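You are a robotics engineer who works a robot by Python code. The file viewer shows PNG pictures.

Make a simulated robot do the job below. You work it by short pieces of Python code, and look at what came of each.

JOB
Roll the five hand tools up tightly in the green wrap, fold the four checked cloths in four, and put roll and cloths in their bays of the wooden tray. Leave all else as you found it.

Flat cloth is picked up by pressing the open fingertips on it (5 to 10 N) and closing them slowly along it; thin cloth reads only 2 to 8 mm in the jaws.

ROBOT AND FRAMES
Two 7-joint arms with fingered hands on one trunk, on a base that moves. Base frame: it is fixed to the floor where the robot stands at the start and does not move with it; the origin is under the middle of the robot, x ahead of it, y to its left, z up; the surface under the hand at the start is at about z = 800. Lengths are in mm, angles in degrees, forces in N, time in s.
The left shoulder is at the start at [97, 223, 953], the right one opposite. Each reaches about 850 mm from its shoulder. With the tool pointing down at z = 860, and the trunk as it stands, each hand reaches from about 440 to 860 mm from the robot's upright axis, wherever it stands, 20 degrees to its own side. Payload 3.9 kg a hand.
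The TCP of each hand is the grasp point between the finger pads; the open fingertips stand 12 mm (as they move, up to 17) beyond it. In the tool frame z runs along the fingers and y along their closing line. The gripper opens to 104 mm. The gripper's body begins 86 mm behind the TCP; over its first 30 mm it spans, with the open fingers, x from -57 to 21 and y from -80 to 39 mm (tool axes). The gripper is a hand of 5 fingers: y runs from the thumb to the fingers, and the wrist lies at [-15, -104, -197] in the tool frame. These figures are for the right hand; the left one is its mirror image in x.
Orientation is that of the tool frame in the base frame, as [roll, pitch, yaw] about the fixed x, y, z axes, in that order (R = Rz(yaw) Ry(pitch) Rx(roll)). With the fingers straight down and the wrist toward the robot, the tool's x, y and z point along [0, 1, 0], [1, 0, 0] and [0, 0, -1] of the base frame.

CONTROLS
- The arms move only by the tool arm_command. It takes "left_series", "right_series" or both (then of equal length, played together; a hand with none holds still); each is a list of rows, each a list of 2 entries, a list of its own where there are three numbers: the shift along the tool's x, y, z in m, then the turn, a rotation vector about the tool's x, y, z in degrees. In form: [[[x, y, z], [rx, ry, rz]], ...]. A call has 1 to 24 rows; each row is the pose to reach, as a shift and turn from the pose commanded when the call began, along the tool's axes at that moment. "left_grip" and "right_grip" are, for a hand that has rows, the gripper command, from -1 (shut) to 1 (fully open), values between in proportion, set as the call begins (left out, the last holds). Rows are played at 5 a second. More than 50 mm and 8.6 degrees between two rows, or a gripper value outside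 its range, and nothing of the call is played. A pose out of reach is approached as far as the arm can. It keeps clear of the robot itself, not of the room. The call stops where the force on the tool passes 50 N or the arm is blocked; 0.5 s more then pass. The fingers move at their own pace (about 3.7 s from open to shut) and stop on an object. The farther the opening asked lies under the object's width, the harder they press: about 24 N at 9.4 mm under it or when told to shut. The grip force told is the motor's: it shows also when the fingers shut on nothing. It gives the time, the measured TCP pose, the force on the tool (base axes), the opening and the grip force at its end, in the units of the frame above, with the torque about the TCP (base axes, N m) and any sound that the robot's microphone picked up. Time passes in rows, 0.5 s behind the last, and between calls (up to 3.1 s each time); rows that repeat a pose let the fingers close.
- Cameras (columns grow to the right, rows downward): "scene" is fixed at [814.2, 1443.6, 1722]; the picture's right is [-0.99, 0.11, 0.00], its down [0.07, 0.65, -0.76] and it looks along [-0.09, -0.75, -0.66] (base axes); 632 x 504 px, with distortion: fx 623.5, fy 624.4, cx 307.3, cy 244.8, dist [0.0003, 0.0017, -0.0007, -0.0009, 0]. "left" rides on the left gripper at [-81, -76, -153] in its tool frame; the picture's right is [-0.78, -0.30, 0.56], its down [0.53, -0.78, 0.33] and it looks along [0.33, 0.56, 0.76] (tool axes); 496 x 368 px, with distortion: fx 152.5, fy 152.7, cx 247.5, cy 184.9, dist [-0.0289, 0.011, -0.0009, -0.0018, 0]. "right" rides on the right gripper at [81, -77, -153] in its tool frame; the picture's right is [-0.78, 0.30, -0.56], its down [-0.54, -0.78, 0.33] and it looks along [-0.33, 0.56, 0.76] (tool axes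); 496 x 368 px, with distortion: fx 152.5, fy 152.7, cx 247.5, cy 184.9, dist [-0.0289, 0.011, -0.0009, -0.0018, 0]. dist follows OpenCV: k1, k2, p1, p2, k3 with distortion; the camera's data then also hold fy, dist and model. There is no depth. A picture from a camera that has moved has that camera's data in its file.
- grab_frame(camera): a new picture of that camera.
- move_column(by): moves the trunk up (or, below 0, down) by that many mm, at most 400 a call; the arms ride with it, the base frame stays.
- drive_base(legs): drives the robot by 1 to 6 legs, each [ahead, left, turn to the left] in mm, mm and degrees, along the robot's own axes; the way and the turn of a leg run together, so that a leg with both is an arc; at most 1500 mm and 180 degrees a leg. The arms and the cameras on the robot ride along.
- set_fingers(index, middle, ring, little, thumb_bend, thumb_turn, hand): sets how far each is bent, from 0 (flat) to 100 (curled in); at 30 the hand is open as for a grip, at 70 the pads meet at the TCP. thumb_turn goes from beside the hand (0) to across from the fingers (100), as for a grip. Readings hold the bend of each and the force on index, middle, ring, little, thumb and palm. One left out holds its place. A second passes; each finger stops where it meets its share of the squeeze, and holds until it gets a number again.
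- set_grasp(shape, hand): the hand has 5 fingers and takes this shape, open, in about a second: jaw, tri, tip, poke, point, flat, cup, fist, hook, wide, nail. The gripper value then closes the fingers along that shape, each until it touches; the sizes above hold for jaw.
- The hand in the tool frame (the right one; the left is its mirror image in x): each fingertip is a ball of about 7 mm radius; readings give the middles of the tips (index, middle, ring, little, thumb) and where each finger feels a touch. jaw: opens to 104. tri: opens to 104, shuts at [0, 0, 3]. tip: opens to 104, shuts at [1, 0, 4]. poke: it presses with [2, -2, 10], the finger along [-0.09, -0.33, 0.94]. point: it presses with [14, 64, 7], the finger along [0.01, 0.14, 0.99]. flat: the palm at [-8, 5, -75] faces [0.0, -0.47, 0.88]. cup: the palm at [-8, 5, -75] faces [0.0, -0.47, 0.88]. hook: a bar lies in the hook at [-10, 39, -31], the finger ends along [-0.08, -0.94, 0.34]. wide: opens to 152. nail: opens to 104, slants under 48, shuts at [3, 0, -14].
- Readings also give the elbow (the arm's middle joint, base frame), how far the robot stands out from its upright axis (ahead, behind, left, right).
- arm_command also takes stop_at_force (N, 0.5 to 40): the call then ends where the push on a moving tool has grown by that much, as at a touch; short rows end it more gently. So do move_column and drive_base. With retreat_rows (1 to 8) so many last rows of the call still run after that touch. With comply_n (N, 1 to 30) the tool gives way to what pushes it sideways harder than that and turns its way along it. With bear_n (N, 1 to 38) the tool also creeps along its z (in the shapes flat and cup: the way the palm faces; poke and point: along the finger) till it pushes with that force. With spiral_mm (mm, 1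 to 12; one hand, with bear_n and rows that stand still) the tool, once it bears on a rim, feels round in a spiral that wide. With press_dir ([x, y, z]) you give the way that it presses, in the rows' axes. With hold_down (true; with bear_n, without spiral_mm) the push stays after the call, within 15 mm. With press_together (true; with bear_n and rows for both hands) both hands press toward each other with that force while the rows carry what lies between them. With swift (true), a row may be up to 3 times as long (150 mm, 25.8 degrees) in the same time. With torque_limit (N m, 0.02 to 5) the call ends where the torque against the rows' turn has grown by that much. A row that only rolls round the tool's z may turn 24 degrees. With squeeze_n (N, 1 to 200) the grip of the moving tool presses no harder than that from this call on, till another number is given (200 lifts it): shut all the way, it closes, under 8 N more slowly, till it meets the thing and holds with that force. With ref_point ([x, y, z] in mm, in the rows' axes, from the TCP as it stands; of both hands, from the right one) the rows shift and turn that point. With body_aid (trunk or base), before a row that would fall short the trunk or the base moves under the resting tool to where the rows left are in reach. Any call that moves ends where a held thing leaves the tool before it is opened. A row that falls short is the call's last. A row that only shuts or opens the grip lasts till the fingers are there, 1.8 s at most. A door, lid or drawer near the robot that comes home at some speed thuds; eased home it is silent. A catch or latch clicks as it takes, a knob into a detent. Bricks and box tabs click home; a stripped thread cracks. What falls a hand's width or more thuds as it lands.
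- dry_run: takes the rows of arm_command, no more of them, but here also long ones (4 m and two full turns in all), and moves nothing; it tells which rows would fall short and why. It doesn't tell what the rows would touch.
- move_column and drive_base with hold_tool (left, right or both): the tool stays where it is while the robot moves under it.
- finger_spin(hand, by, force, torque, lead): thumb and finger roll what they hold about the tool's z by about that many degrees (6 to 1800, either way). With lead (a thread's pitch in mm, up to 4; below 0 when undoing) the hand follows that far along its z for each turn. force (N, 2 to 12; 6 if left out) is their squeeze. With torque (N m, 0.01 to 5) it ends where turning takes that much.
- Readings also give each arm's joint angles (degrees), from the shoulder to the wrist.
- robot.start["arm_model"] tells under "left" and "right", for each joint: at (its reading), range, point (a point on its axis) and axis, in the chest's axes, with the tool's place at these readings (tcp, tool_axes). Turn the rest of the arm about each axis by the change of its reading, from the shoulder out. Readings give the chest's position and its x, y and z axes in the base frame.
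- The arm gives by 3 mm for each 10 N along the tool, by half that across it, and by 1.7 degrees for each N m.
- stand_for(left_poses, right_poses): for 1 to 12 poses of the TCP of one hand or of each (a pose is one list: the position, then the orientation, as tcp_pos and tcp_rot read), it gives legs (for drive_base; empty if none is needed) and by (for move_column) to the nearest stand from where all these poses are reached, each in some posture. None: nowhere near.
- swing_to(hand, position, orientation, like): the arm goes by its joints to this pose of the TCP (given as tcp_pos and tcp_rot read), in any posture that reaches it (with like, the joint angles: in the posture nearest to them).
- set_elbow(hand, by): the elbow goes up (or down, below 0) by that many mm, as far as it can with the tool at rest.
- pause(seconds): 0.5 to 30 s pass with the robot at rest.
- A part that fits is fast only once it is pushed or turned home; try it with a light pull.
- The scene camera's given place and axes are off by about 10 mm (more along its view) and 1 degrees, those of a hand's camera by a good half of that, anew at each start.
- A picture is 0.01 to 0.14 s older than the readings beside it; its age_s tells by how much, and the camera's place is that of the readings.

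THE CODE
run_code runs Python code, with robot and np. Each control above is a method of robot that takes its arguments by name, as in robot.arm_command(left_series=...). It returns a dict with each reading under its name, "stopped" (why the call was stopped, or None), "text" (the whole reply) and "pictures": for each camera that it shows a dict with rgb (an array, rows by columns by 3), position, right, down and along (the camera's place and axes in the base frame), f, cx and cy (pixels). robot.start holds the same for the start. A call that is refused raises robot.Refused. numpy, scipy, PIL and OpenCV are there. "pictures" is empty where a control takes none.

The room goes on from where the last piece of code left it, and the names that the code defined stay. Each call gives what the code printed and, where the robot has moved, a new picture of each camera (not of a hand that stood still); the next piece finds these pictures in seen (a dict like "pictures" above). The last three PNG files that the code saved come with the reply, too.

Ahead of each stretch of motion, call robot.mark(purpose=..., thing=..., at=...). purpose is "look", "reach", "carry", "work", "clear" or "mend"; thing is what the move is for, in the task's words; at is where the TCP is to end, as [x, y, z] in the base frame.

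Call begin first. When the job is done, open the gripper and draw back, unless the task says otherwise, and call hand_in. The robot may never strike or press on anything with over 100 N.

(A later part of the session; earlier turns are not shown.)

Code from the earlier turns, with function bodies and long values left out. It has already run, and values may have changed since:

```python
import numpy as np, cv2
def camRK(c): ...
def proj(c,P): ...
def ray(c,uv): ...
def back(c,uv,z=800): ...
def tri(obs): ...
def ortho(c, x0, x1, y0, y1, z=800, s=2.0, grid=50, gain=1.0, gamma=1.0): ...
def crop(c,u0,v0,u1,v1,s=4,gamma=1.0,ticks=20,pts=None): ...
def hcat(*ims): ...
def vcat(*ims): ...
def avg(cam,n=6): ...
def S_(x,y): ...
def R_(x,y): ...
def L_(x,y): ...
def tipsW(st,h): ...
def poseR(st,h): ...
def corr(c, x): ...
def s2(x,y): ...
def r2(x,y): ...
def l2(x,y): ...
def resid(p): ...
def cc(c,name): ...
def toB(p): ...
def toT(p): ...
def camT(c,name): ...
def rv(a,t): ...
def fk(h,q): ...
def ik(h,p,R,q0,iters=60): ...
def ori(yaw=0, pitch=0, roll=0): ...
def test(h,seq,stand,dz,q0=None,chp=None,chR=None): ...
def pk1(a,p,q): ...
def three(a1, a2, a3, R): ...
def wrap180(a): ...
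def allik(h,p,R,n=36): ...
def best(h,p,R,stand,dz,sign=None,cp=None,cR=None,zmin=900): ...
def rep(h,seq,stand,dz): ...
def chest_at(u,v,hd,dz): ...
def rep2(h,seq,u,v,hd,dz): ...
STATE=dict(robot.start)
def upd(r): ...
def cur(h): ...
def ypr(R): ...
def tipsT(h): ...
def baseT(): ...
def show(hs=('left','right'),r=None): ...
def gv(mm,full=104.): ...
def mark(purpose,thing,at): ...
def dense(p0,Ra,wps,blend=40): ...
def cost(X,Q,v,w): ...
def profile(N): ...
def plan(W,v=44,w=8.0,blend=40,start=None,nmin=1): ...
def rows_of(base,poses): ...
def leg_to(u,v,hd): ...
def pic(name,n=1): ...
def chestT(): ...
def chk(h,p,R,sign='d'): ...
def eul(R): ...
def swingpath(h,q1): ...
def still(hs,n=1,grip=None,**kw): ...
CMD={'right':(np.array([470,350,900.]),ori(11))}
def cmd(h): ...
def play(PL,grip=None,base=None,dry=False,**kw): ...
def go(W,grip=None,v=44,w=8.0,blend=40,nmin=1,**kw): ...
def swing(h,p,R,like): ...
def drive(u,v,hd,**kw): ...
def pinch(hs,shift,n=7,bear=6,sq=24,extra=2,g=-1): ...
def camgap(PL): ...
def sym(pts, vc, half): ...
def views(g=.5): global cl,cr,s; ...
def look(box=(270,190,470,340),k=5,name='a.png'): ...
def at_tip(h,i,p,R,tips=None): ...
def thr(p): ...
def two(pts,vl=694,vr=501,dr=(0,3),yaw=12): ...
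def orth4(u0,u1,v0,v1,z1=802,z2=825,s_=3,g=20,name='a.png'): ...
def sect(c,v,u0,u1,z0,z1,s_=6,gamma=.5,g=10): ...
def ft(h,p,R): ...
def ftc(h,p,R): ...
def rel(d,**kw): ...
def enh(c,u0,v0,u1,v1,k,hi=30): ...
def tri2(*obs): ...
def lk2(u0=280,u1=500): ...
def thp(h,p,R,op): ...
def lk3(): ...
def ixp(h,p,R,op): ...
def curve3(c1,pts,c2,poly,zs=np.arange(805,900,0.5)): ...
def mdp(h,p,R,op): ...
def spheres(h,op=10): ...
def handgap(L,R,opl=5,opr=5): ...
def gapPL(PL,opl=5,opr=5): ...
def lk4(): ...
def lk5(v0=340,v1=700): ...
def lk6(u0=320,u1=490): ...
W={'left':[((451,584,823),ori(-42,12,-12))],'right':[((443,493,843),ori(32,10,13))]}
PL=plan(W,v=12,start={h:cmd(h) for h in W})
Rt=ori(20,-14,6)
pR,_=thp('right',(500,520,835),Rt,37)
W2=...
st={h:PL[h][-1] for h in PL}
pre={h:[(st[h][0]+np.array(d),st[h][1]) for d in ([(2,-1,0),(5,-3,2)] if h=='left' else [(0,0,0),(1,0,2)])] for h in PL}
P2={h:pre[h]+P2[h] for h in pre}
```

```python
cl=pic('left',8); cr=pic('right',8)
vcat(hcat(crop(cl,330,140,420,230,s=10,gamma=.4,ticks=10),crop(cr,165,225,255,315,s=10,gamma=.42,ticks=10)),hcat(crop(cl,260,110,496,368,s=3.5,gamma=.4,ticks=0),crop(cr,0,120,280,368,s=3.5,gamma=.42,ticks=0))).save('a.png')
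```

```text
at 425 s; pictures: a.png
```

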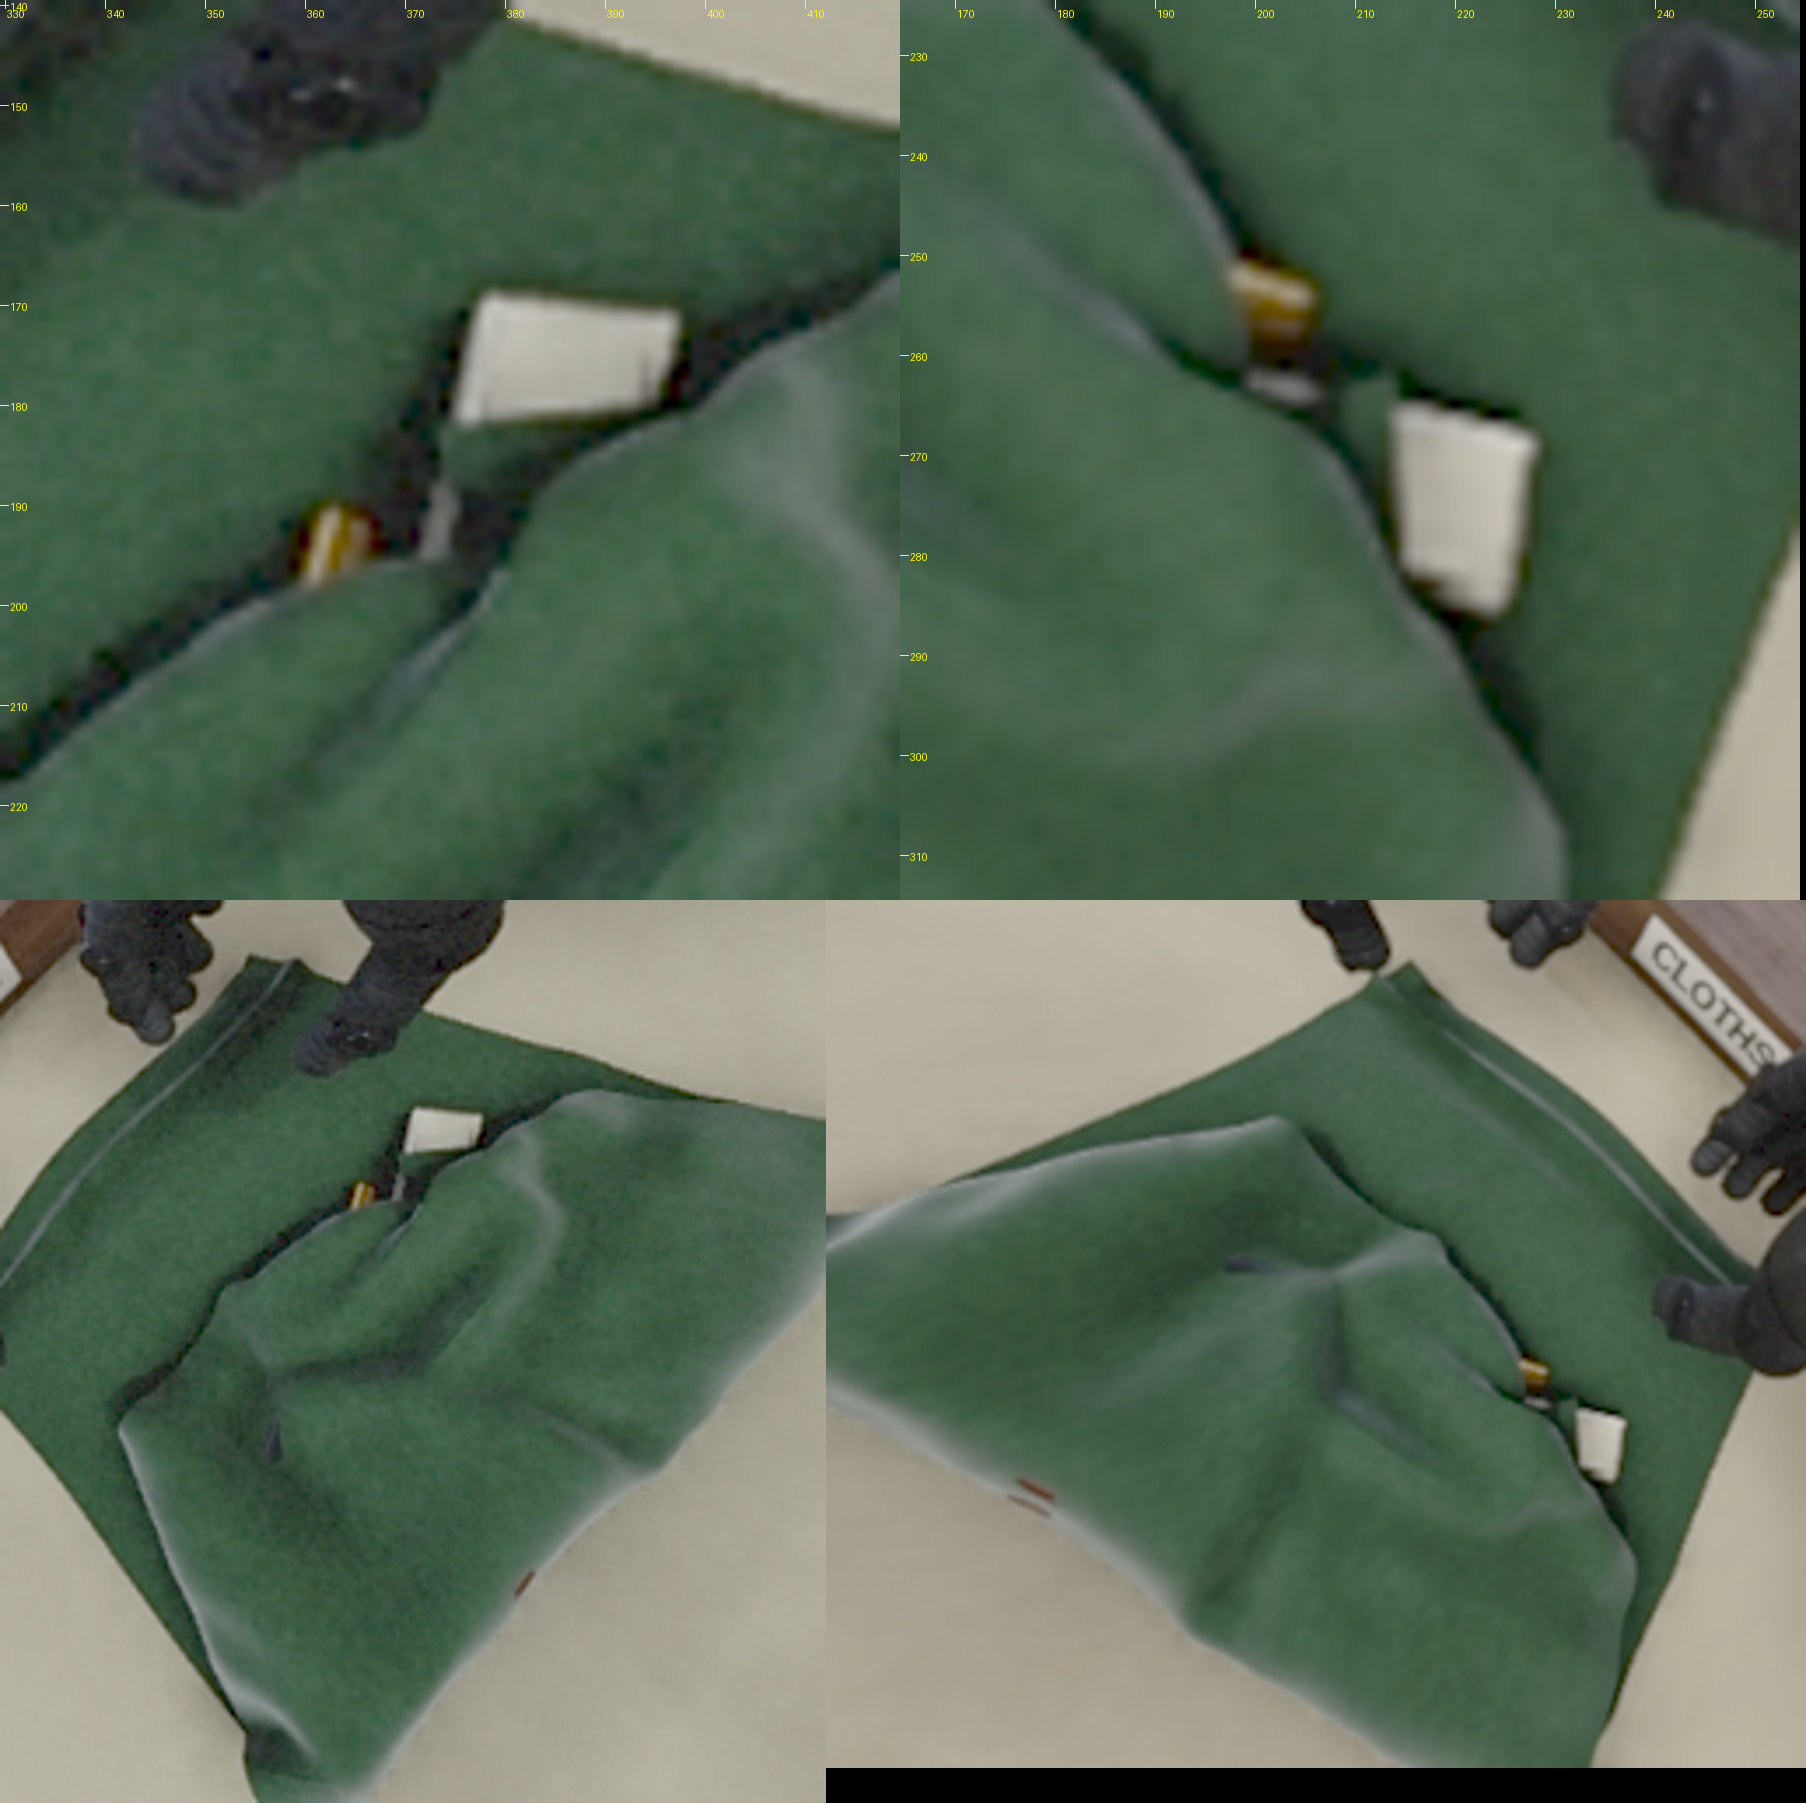

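```python
for nm,a,b in [('white front corner',(377.5,168.7),(228.3,267.5)),('white rear corner',(397.5,171),(225,286)),('white/strip',(375,182),(213.5,264.7)),('black tip',(364,190.5),(206,254.5))]:
    print(nm,tri2((cl,*a),(cr,*b)))
def L(x,y): return (260+x/3.5,110+(y-900)/3.5)
def Rr_(x,y): return ((x-826)/3.5,120+(y-900)/3.5)
for nm,a,b in [('flap L corner',(120,1428),(1283,1120)),('flap nose',(222,1292),(1436,1240)),('dimple',(268,1380),(1335,1275)),('black patch',(274,1450),(1232,1265)),('red',(524,1585),(1035,1490)),('flap R',(595,1093),(1635,1560)),('rear kink',(662,1468),(1195,1635))]:
    print(nm,tri2((cl,*L(*a)),(cr,*Rr_(*b))))
orth4(510,600,430,720,z1=804,z2=814,s_=3,name='a.png')
```

```text
white front corner (array([479.6, 482.1, 813.7]), [0.6, 0.6])
white rear corner (array([463.3, 471.1, 810.3]), [0.5, 0.5])
white/strip (array([469.4, 498.8, 814.7]), [0.3, 0.3])
black tip (array([471.2, 513.9, 812.4]), [0.9, 0.9])
flap L corner (array([461.6, 639.6, 818.2]), [2.0, 2.0])
flap nose (array([476.6, 577.2, 803. ]), [1.5, 1.5])
dimple (array([444.8, 588.1, 803.3]), [2.0, 2.0])
black patch (array([426.6, 603.3, 819. ]), [0.3, 0.3])
red (array([376.5, 579. , 827.5]), [0.7, 0.7])
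flap R (array([446.9, 458.3, 828. ]), [2.0, 2.0])
rear kink (array([376.8, 533. , 815. ]), [1.0, 1.0])
at 425 s; pictures: a.png
```

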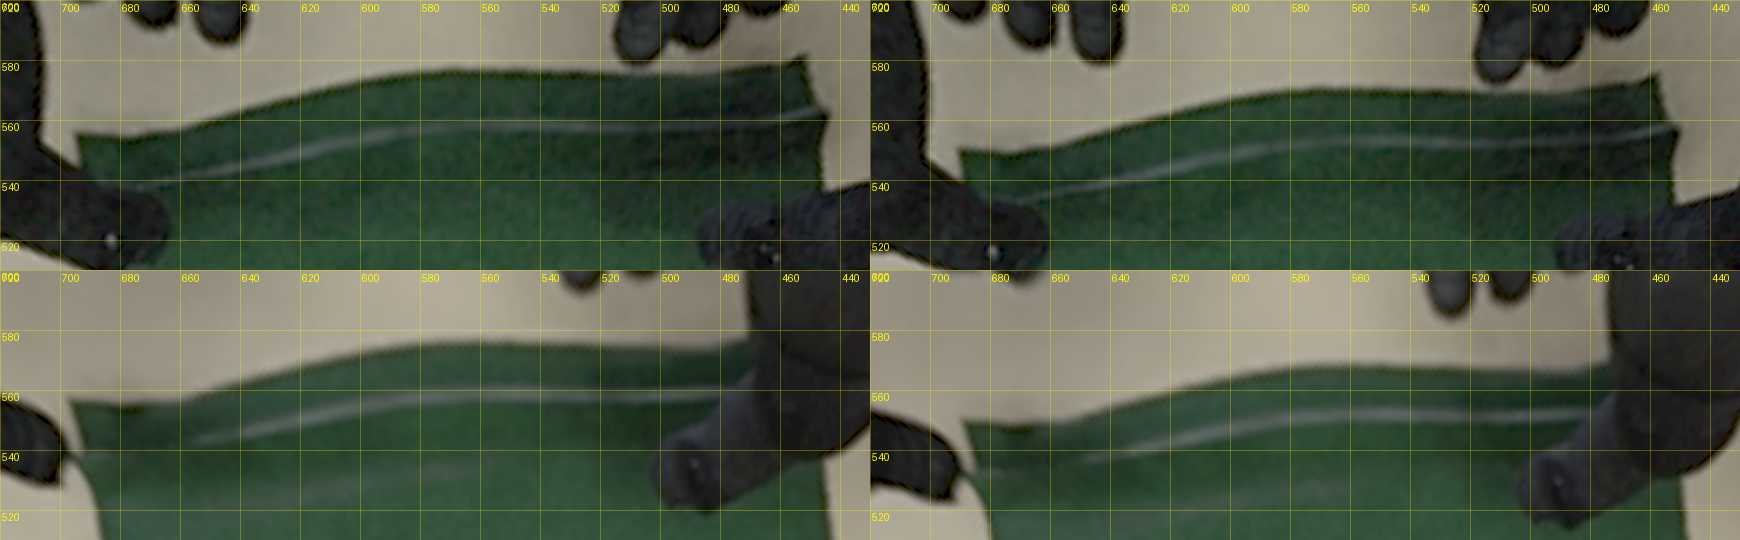

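```python
RR=ori(15,-2,3); RL=ori(1,-2,-3)
pR=np.array([548,473,815.]); pL=np.array([524,669,815.])
W={'left':[(pL+[0,0,22],RL),(pL,RL)],'right':[(pR+[0,0,22],RR),(pR,RR)]}
PL=plan(W,v=34,start={h:cmd(h) for h in W}); print(len(PL['left']),gapPL(PL,35,35),camgap(PL))
if gapPL(PL,35,35)[0]>12:
    mark('reach','green wrap (tail corners)',pR)
    play(PL,grip={'left':gv(34),'right':gv(34)})
    print(tipsT('left'));print(tipsT('right'))
    views()
    hcat(crop(cl,166,100,400,300,s=4,gamma=.4,ticks=0),crop(cr,96,100,330,300,s=4,gamma=.42,ticks=0)).save('a.png')
```

```text
4 (np.float64(21.8), 34, 34) 67.68181069793225
left T [522.5 670.9 813. ] ypr [ 1.1 -1.7 -3. ] F [-0.2  0.3  1.6] gap 33.9 gf 3.5 ff [0.1, 0.0, 0.0, 0.0, 0.0, 0.0] q [ 86.  25. -96.  85.  46. -62.  76.]
right T [548.1 471.8 815.1] ypr [14.5 -1.9  2.9] F [-0.1 -0.3  0. ] gap 33.9 gf 0.1 ff [0.0, 0.1, 0.1, 0.1, 0.0, 0.1] q [ 85.  33. -93.  80.  58. -48.  45.]
[[545.8 665.4 810.2]
 [546.  681.9 809.2]
 [542.9 698.1 811.5]
 [543.9 714.6 822.6]
 [500.3 670.1 810.6]]
[[570.1 483.6 812.2]
 [574.5 467.4 811.8]
 [579.7 452.1 814. ]
 [584.6 436.5 825.5]
 [523.8 466.  810.9]]
at 427 s; pictures: scene, right, left, a.png
```

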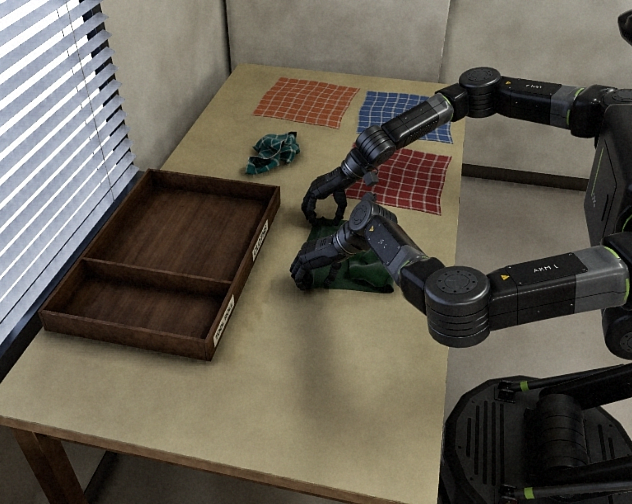

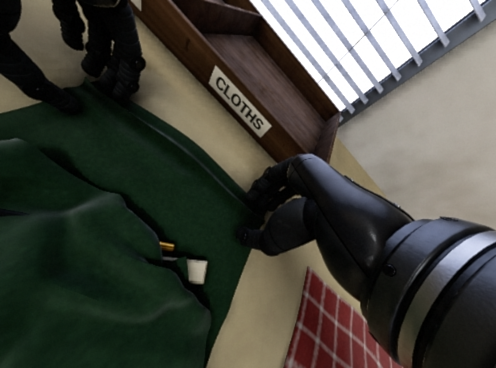

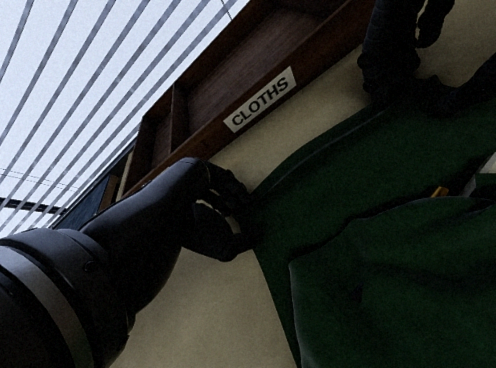

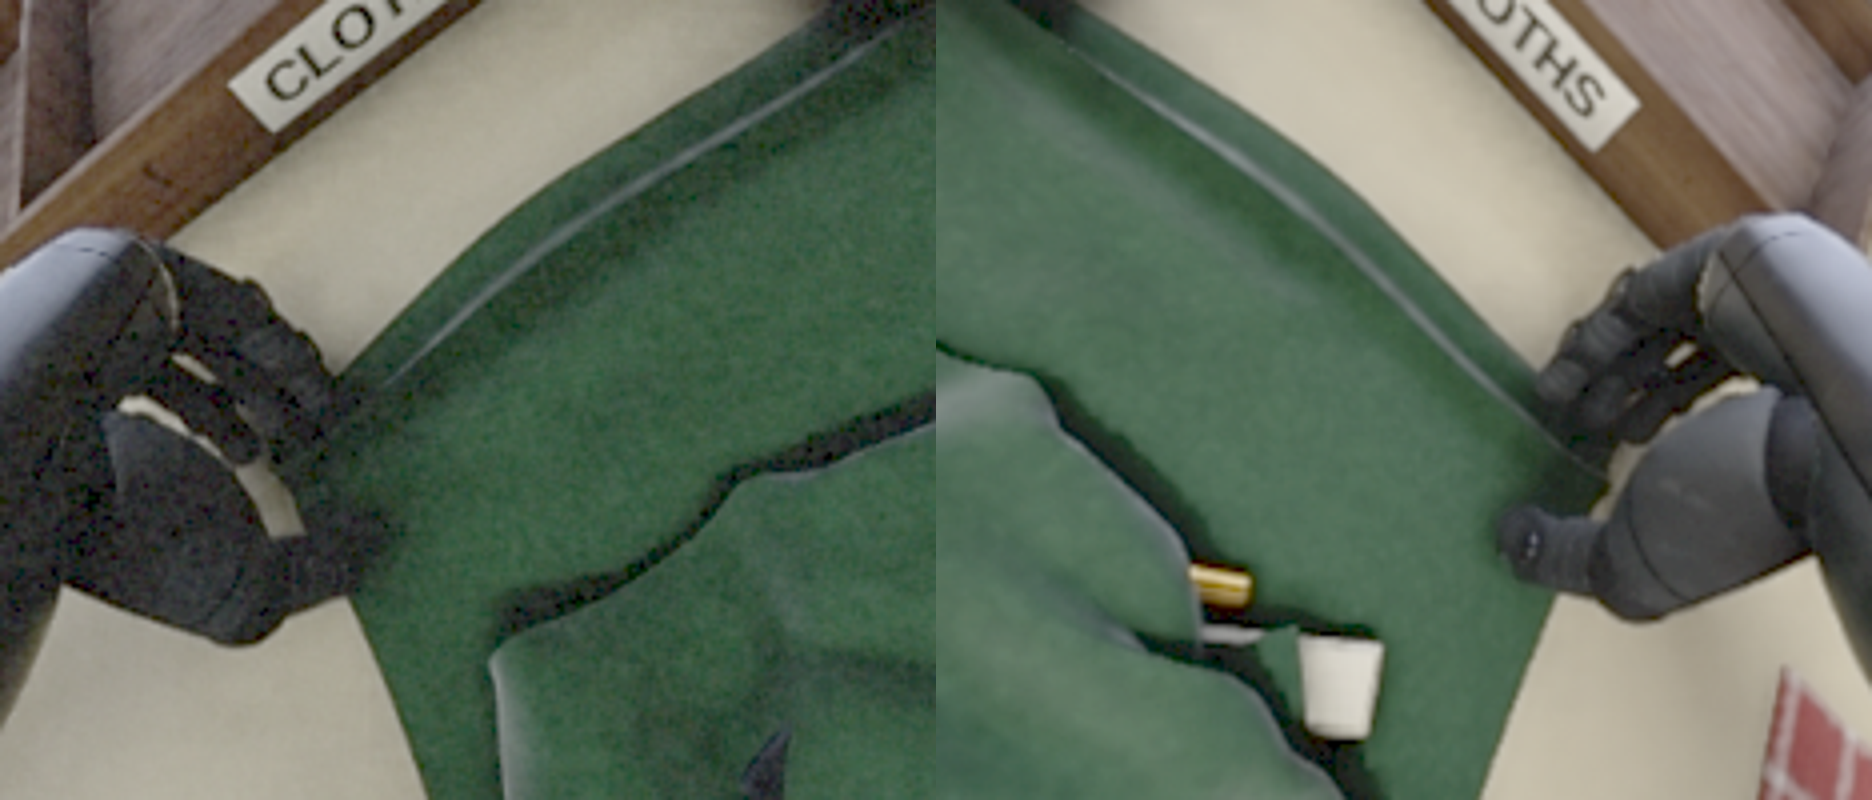

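```python
mark('work','green wrap (pinch the tail)',(538,471,813))
hs=('left','right')
still(hs,3,bear_n=7); CMD.clear()
pinch(hs,-11,n=6,bear=7,sq=20,extra=3)
```

```text
left T [523.2 670.  812.5] ypr [ 1.  -1.8 -3. ] F [0.  0.6 8.1] gap 29.4 gf 0.8 ff [0.0, 0.0, 0.0, 0.1, 0.0, 0.0] q [ 86.  25. -96.  84.  45. -62.  76.]
right T [547.6 472.4 813.2] ypr [14.6 -1.8  2.9] F [-1.3 -1.1  8.3] gap 34.3 gf 0.1 ff [0.1, 0.0, 0.0, 0.0, 0.1, 0.0] q [ 84.  33. -93.  79.  58. -47.  45.]
left T [512.3 668.3 811.8] ypr [ 0.9 -2.2 -3.2] F [ 0.7 -2.1  9.4] gap 4.5 gf 20.2 ff [0.0, 0.0, 0.0, 0.0, 0.1, 0.1] q [ 86.  26. -96.  88.  44. -63.  78.]
right T [537.6 471.  813.3] ypr [14.6 -2.2  3. ] F [-0.9  1.1  6.5] gap 0.0 gf 20.3 ff [0.0, 0.0, 0.0, 0.0, 0.0, 0.0] q [ 84.  34. -93.  82.  56. -48.  47.]
[[-5.5, 10.0, 4.5], [11.3, 8.1, 3.0], [26.7, 4.9, -0.3], [42.9, 7.1, -11.5], [-1.6, 2.7, -2.1]]
[[6.2, 2.1, 4.1], [-10.9, 2.2, 4.2], [-28.2, -1.2, -0.6], [-43.0, 2.2, -12.6], [-0.9, -9.8, 3.0]]
at 430 s; pictures: scene, right, left
```

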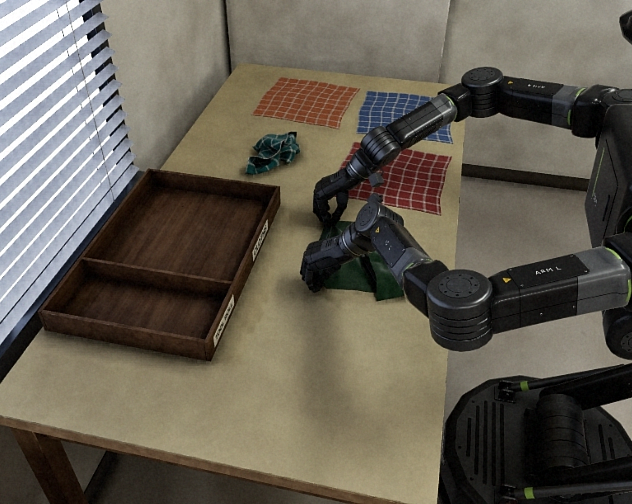

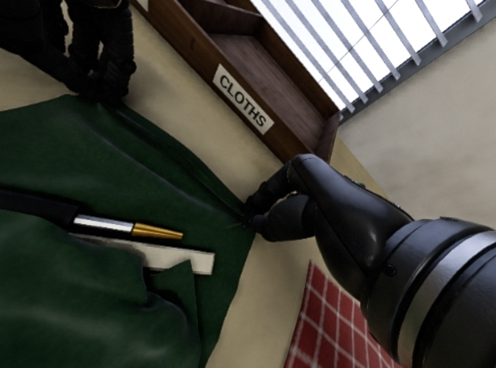

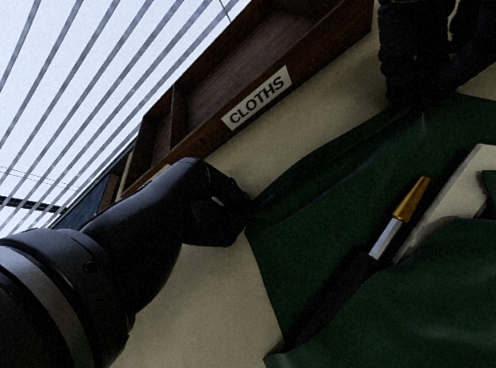

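```python
lk6(330,600)
hcat(crop(cl,200,60,496,368,s=3.2,gamma=.38,ticks=0),crop(cr,0,60,296,368,s=3.2,gamma=.42,ticks=0)).save('b.png')
```

```text
at 430 s; pictures: a.png, b.png
```

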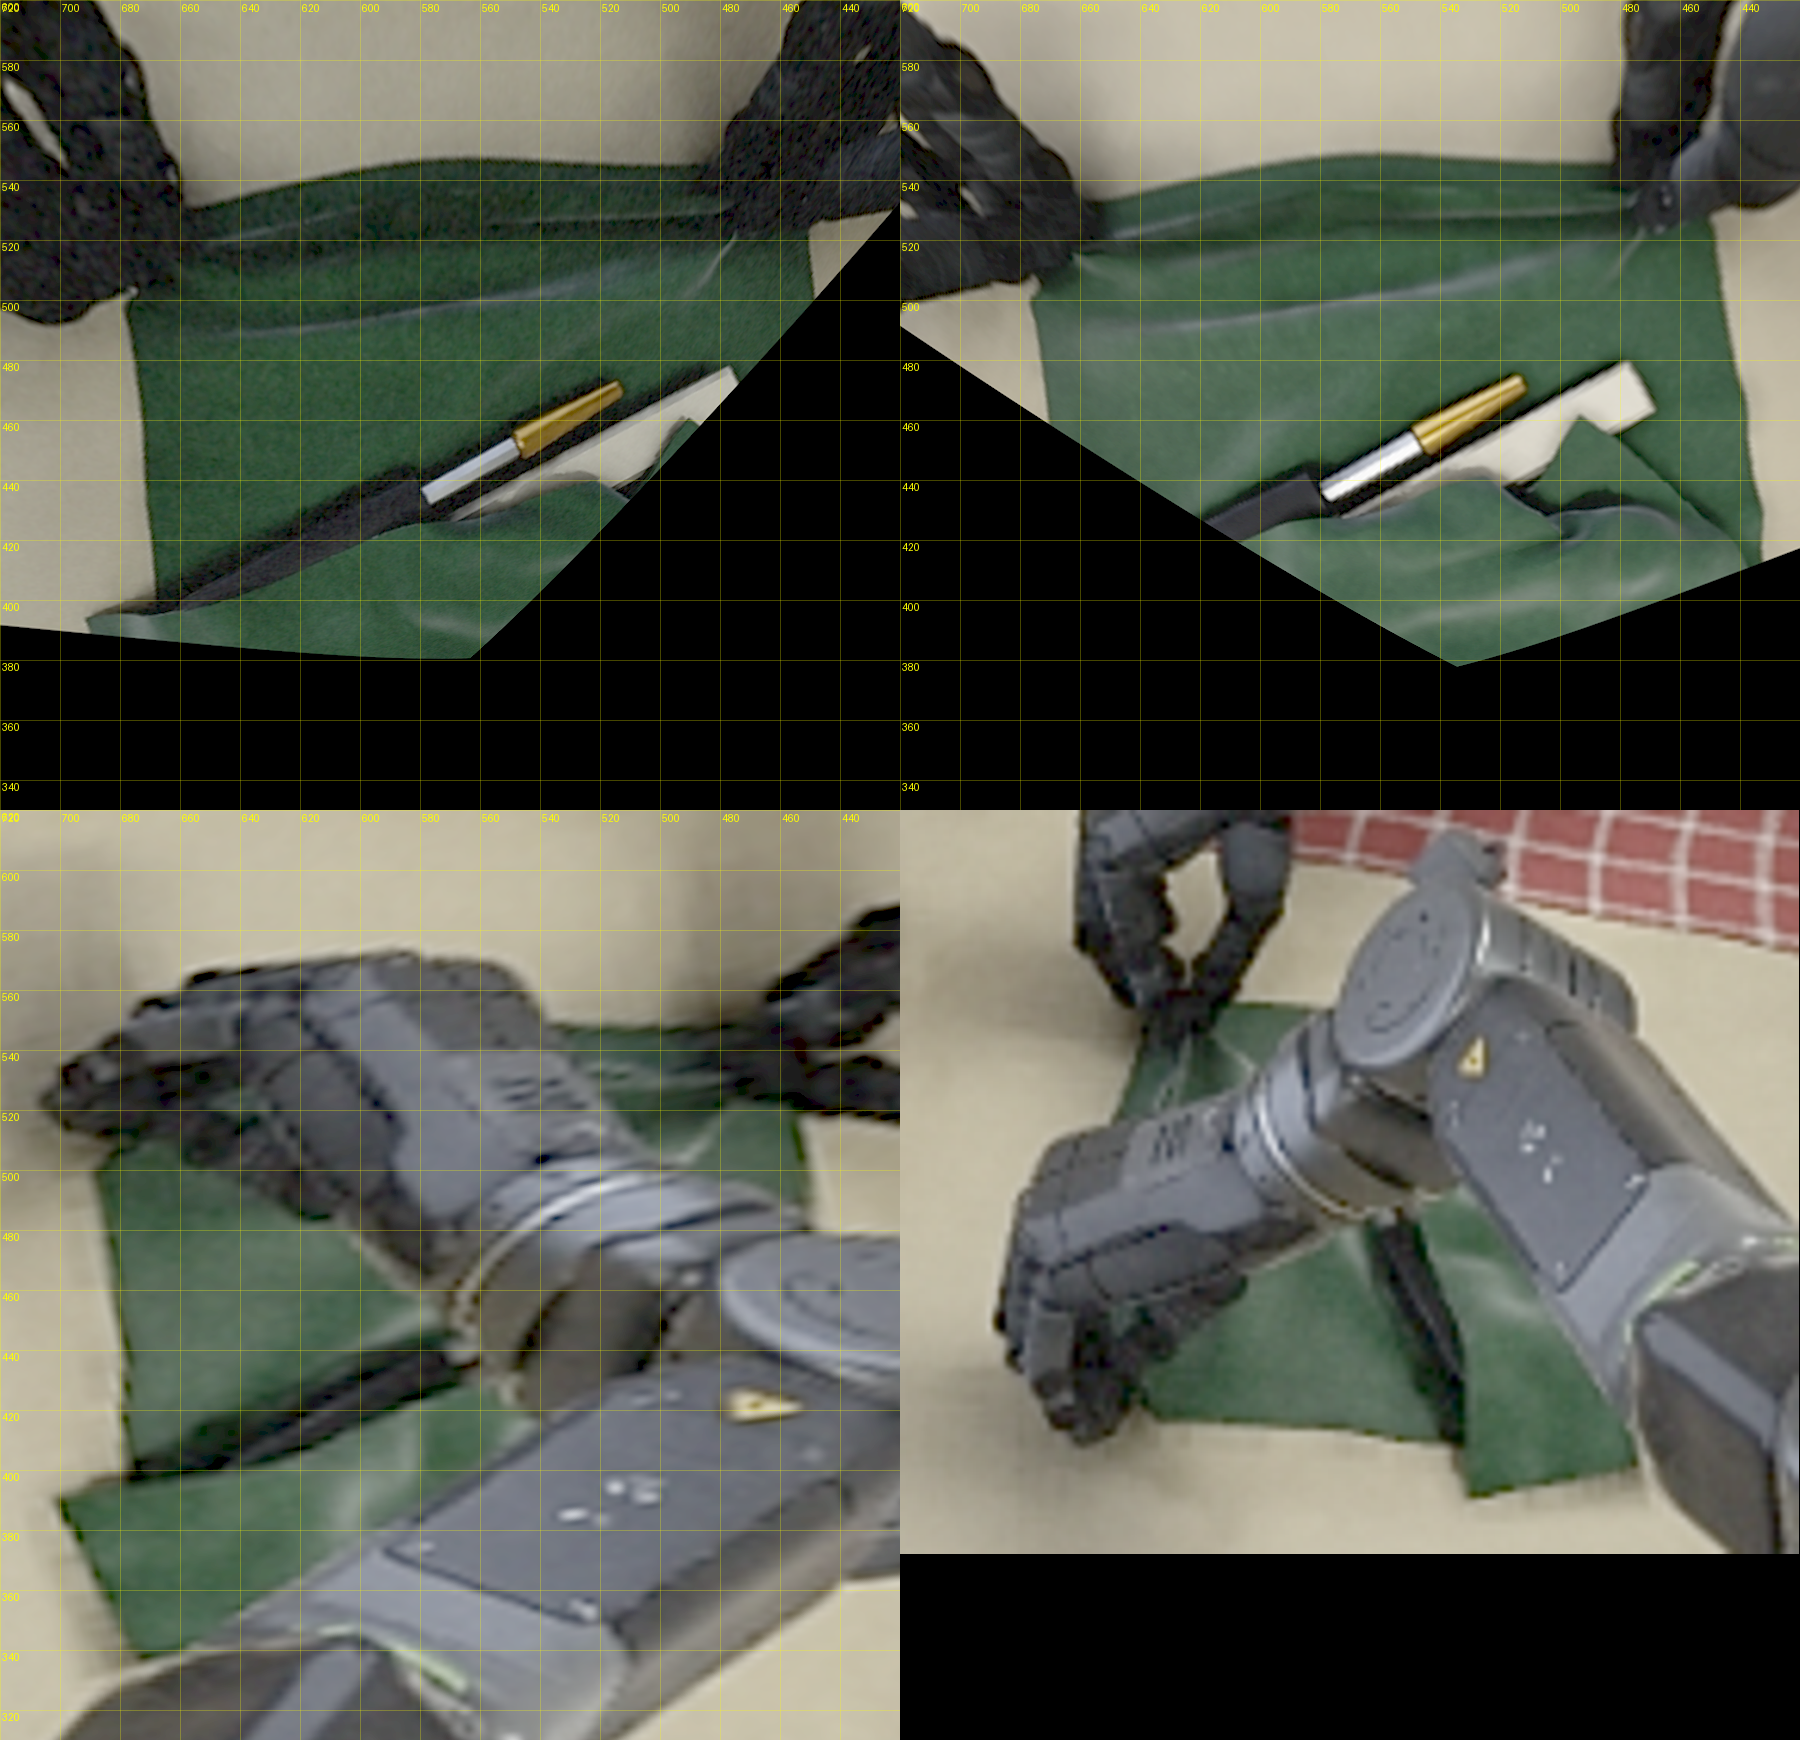

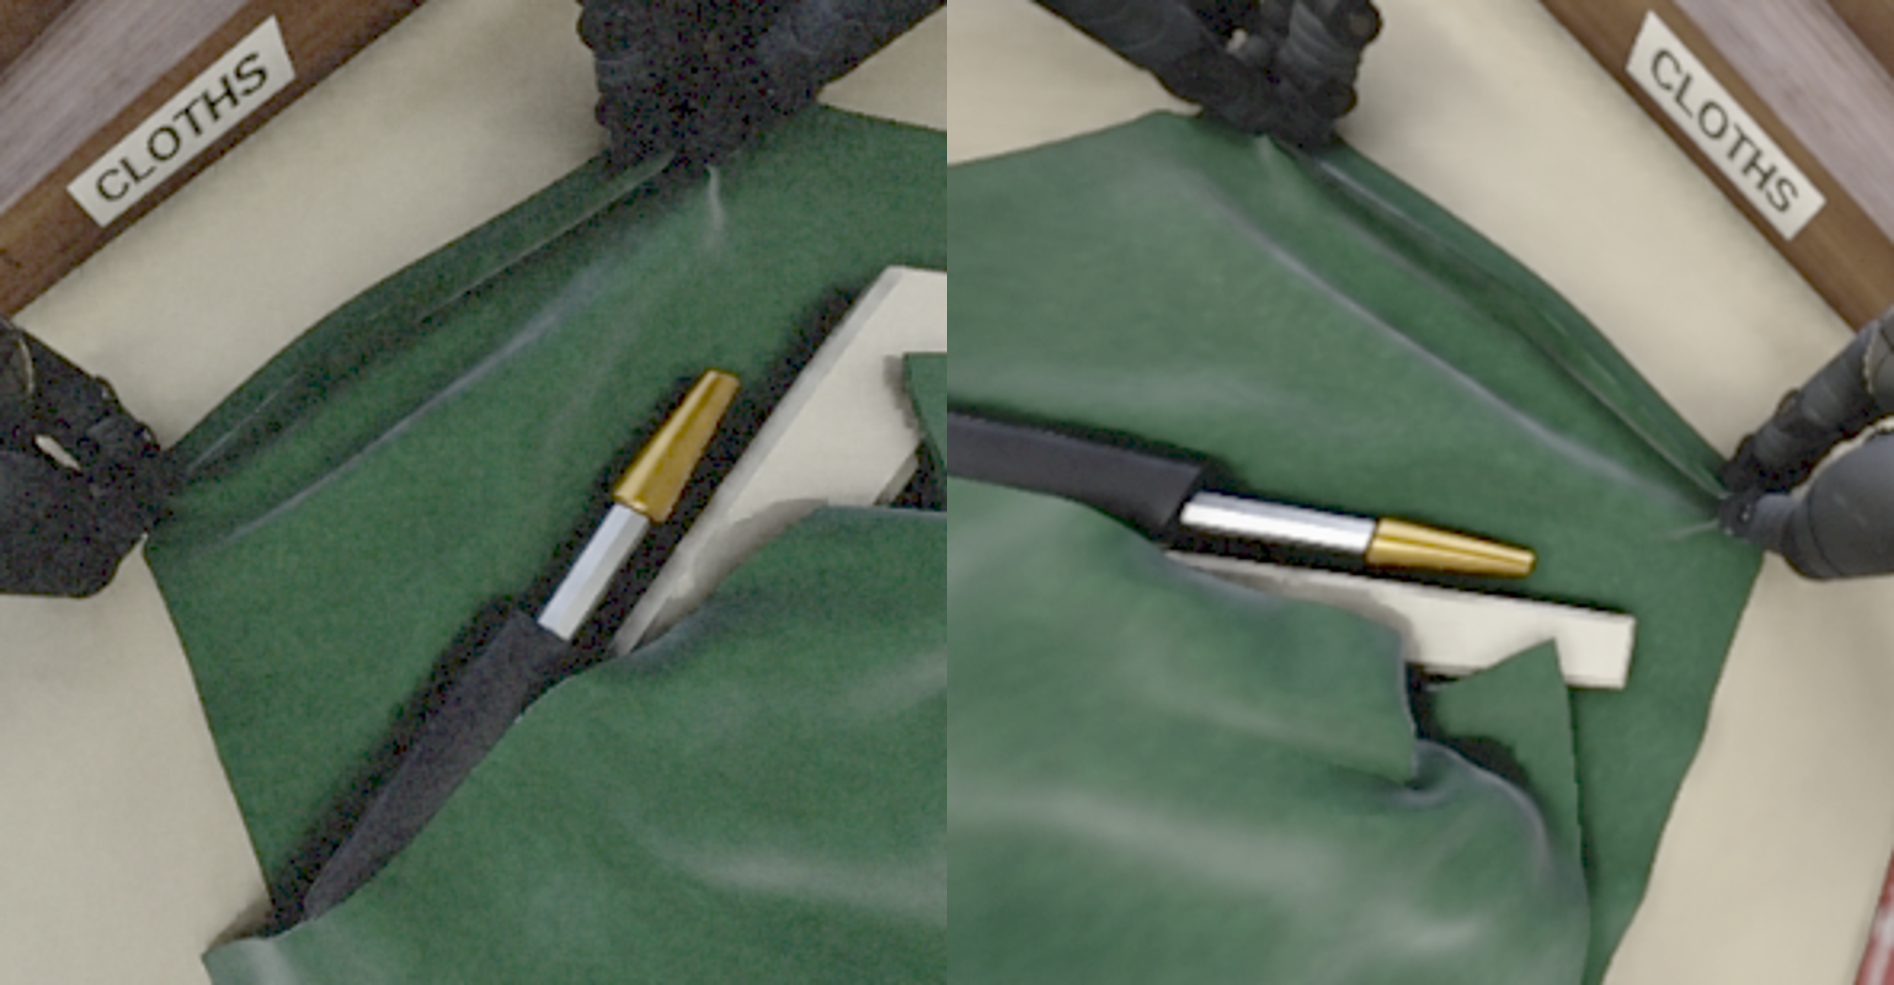

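```python
CMD.clear()
mark('work','green wrap (tail over the tools)',(410,456,897))
RR=lambda p:ori(17,p,4); RL=lambda p:ori(-1,p,-4)
W={'right':[((520,469,836),RR(-3)),((472,463,866),RR(-6)),((432,458,892),RR(-9)),((410,456,897),RR(-10))],
   'left':[((497,666,839),RL(-3)),((450,660,871),RL(-6)),((410,655,897),RL(-9)),((388,653,902),RL(-10))]}
PL=plan(W,v=20,start={h:cmd(h) for h in W}); print(len(PL['left']),gapPL(PL,0,0),camgap(PL))
r=play(PL,dry=True)
if 'every row' in r['text']:
    play(PL); print(STATE['left_fingertips'],STATE['right_fingertips'])
    lk6(300,500)
```

```text
10 (np.float64(32.2), 34, 34) 78.44319513342349
dry 10 every row is in reach
left fingertips at the last pose, as now bent (base frame): [[579.0, 493.0, 895.0], [582.0, 509.0, 895.0], [585.0, 525.0, 897.0], [591.0, 541.0, 908.0], [574.0, 500.0, 900.0]]
right fingertips at the last pose, as now bent (base frame): [[533.0, 312.0, 889.0], [533.0, 295.0, 888.0], [529.0, 278.0, 890.0], [530.0, 262.0, 902.0], [522.0, 305.0, 888.0]]
right T [409.8 454.1 893. ] ypr [17.  -9.6  3.9] F [-0.3  0.7 -0.2] gap 0.0 gf 19.8 ff [0.0, 0.0, 0.0, 0.0, 0.1, 0.0] q [ 87.  55. -89. 122.  44. -57.  63.]
left T [388.1 653.5 898.2] ypr [-0.8 -9.5 -3.8] F [ 0.3 -0.6  0.3] gap 1.8 gf 20.0 ff [0.0, 0.1, 0.0, 0.0, 0.0, 0.0] q [ 91.  33. -94. 123.  37. -84.  94.]
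[[-6.9, 7.8, 3.9], [10.7, 7.0, 3.1], [26.8, 2.7, -0.2], [42.2, 4.8, -12.6], [0.4, 3.9, -2.0]] [[6.2, 2.1, 4.1], [-10.9, 2.2, 4.2], [-28.2, -1.2, -0.6], [-43.0, 2.2, -12.6], [-1.5, -9.1, 4.4]]
at 433 s; pictures: scene, right, left, a.png
```

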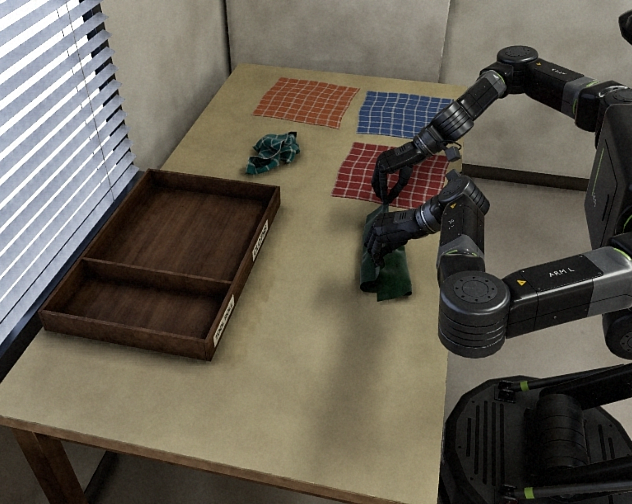

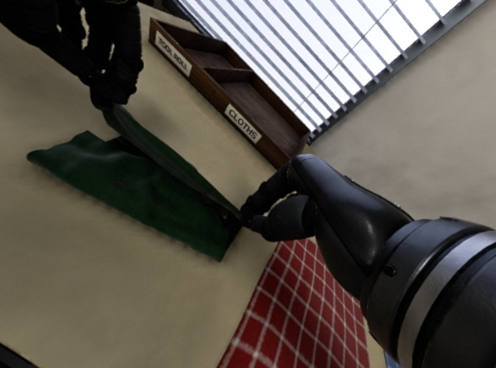

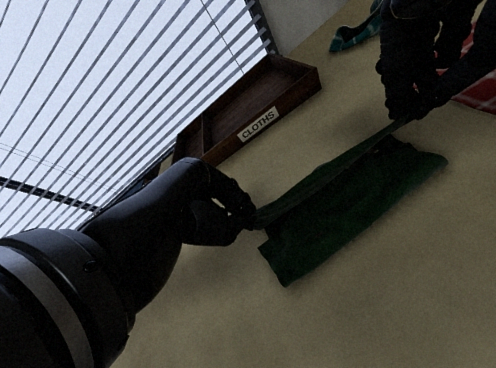

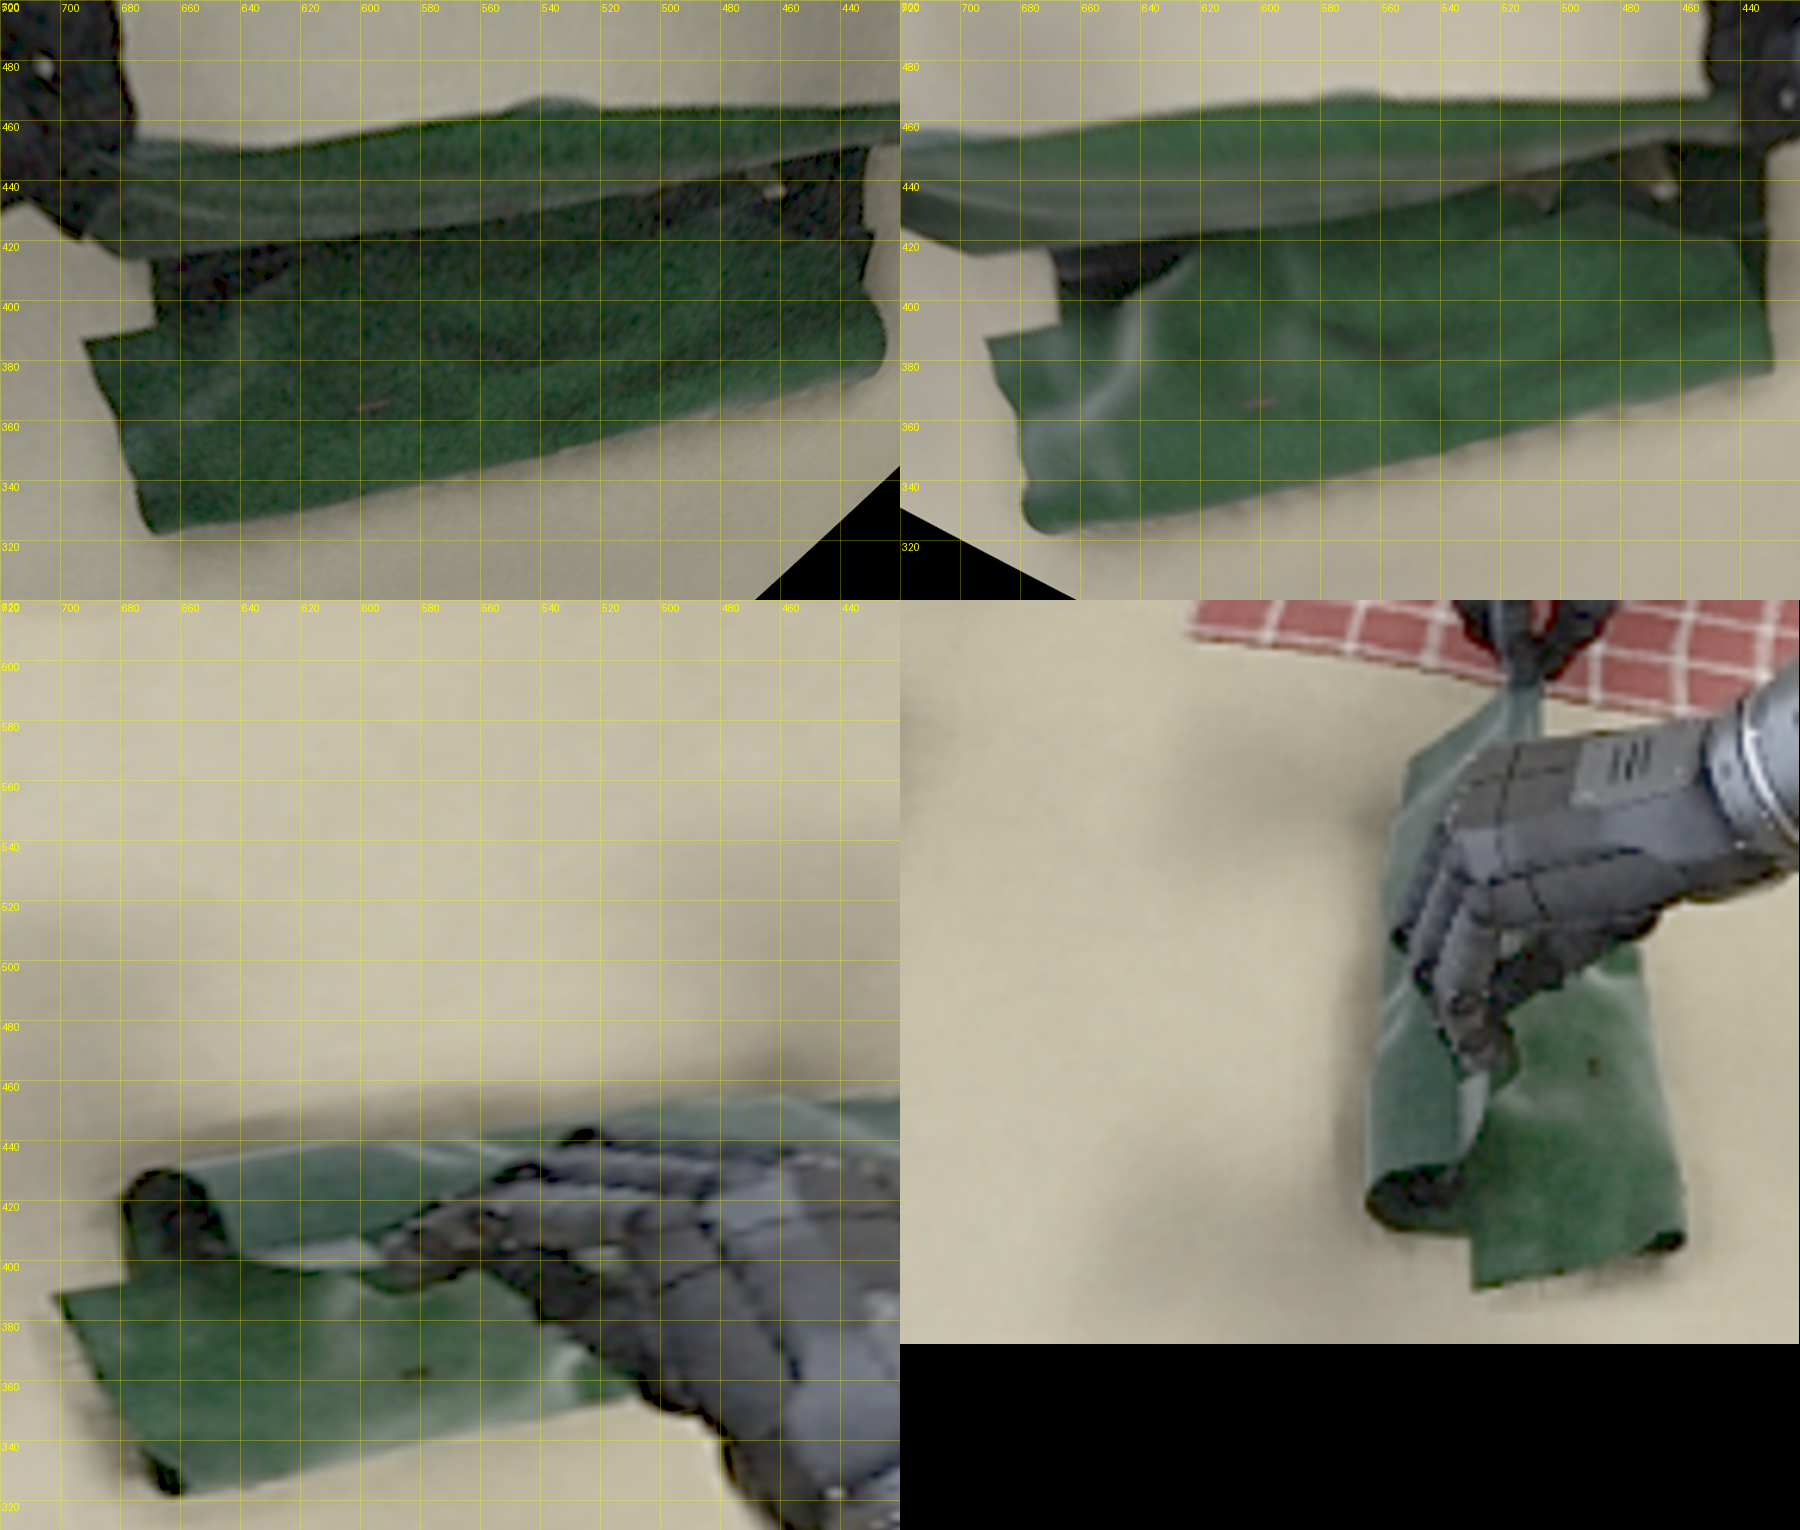

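```python
W={'right':[((397,454,920),RR(-8)),((380,452,928),RR(-8))],
   'left':[((376,651,924),RL(-6)),((360,649,931),RL(-5))]}
PL=plan(W,v=14,start={h:cmd(h) for h in W}); print(len(PL['left']),gapPL(PL,0,0),camgap(PL))
r=play(PL,dry=True)
if 'every row' in r['text']:
    mark('work','green wrap (tail over the tools)',(380,452,928))
    play(PL)
    lk6(290,490)
```

```text
5 (np.float64(44.7), 34, 34) 90.48239845771812
dry 5 every row is in reach
left fingertips at the last pose, as now bent (base frame): [[549.0, 497.0, 924.0], [553.0, 514.0, 923.0], [555.0, 531.0, 925.0], [561.0, 545.0, 936.0], [546.0, 505.0, 929.0]]
right fingertips at the last pose, as now bent (base frame): [[503.0, 318.0, 920.0], [503.0, 301.0, 919.0], [500.0, 283.0, 922.0], [501.0, 268.0, 933.0], [492.0, 311.0, 918.0]]
right T [380.2 450.2 924.2] ypr [17.2 -7.6  3.6] F [ 0.1  0.1 -0.8] gap 0.0 gf 20.3 ff [0.1, 0.0, 0.1, 0.0, 0.0, 0.0] q [ 90.  58. -87. 128.  52. -63.  62.]
left T [360.2 649.2 927.1] ypr [-0.8 -4.6 -3.8] F [ 0.5 -0.5  0.1] gap 1.8 gf 19.9 ff [0.1, 0.1, 0.1, 0.0, 0.0, 0.0] q [ 94.  33. -90. 126.  48. -89.  94.]
at 434 s; pictures: scene, right, left, a.png
```

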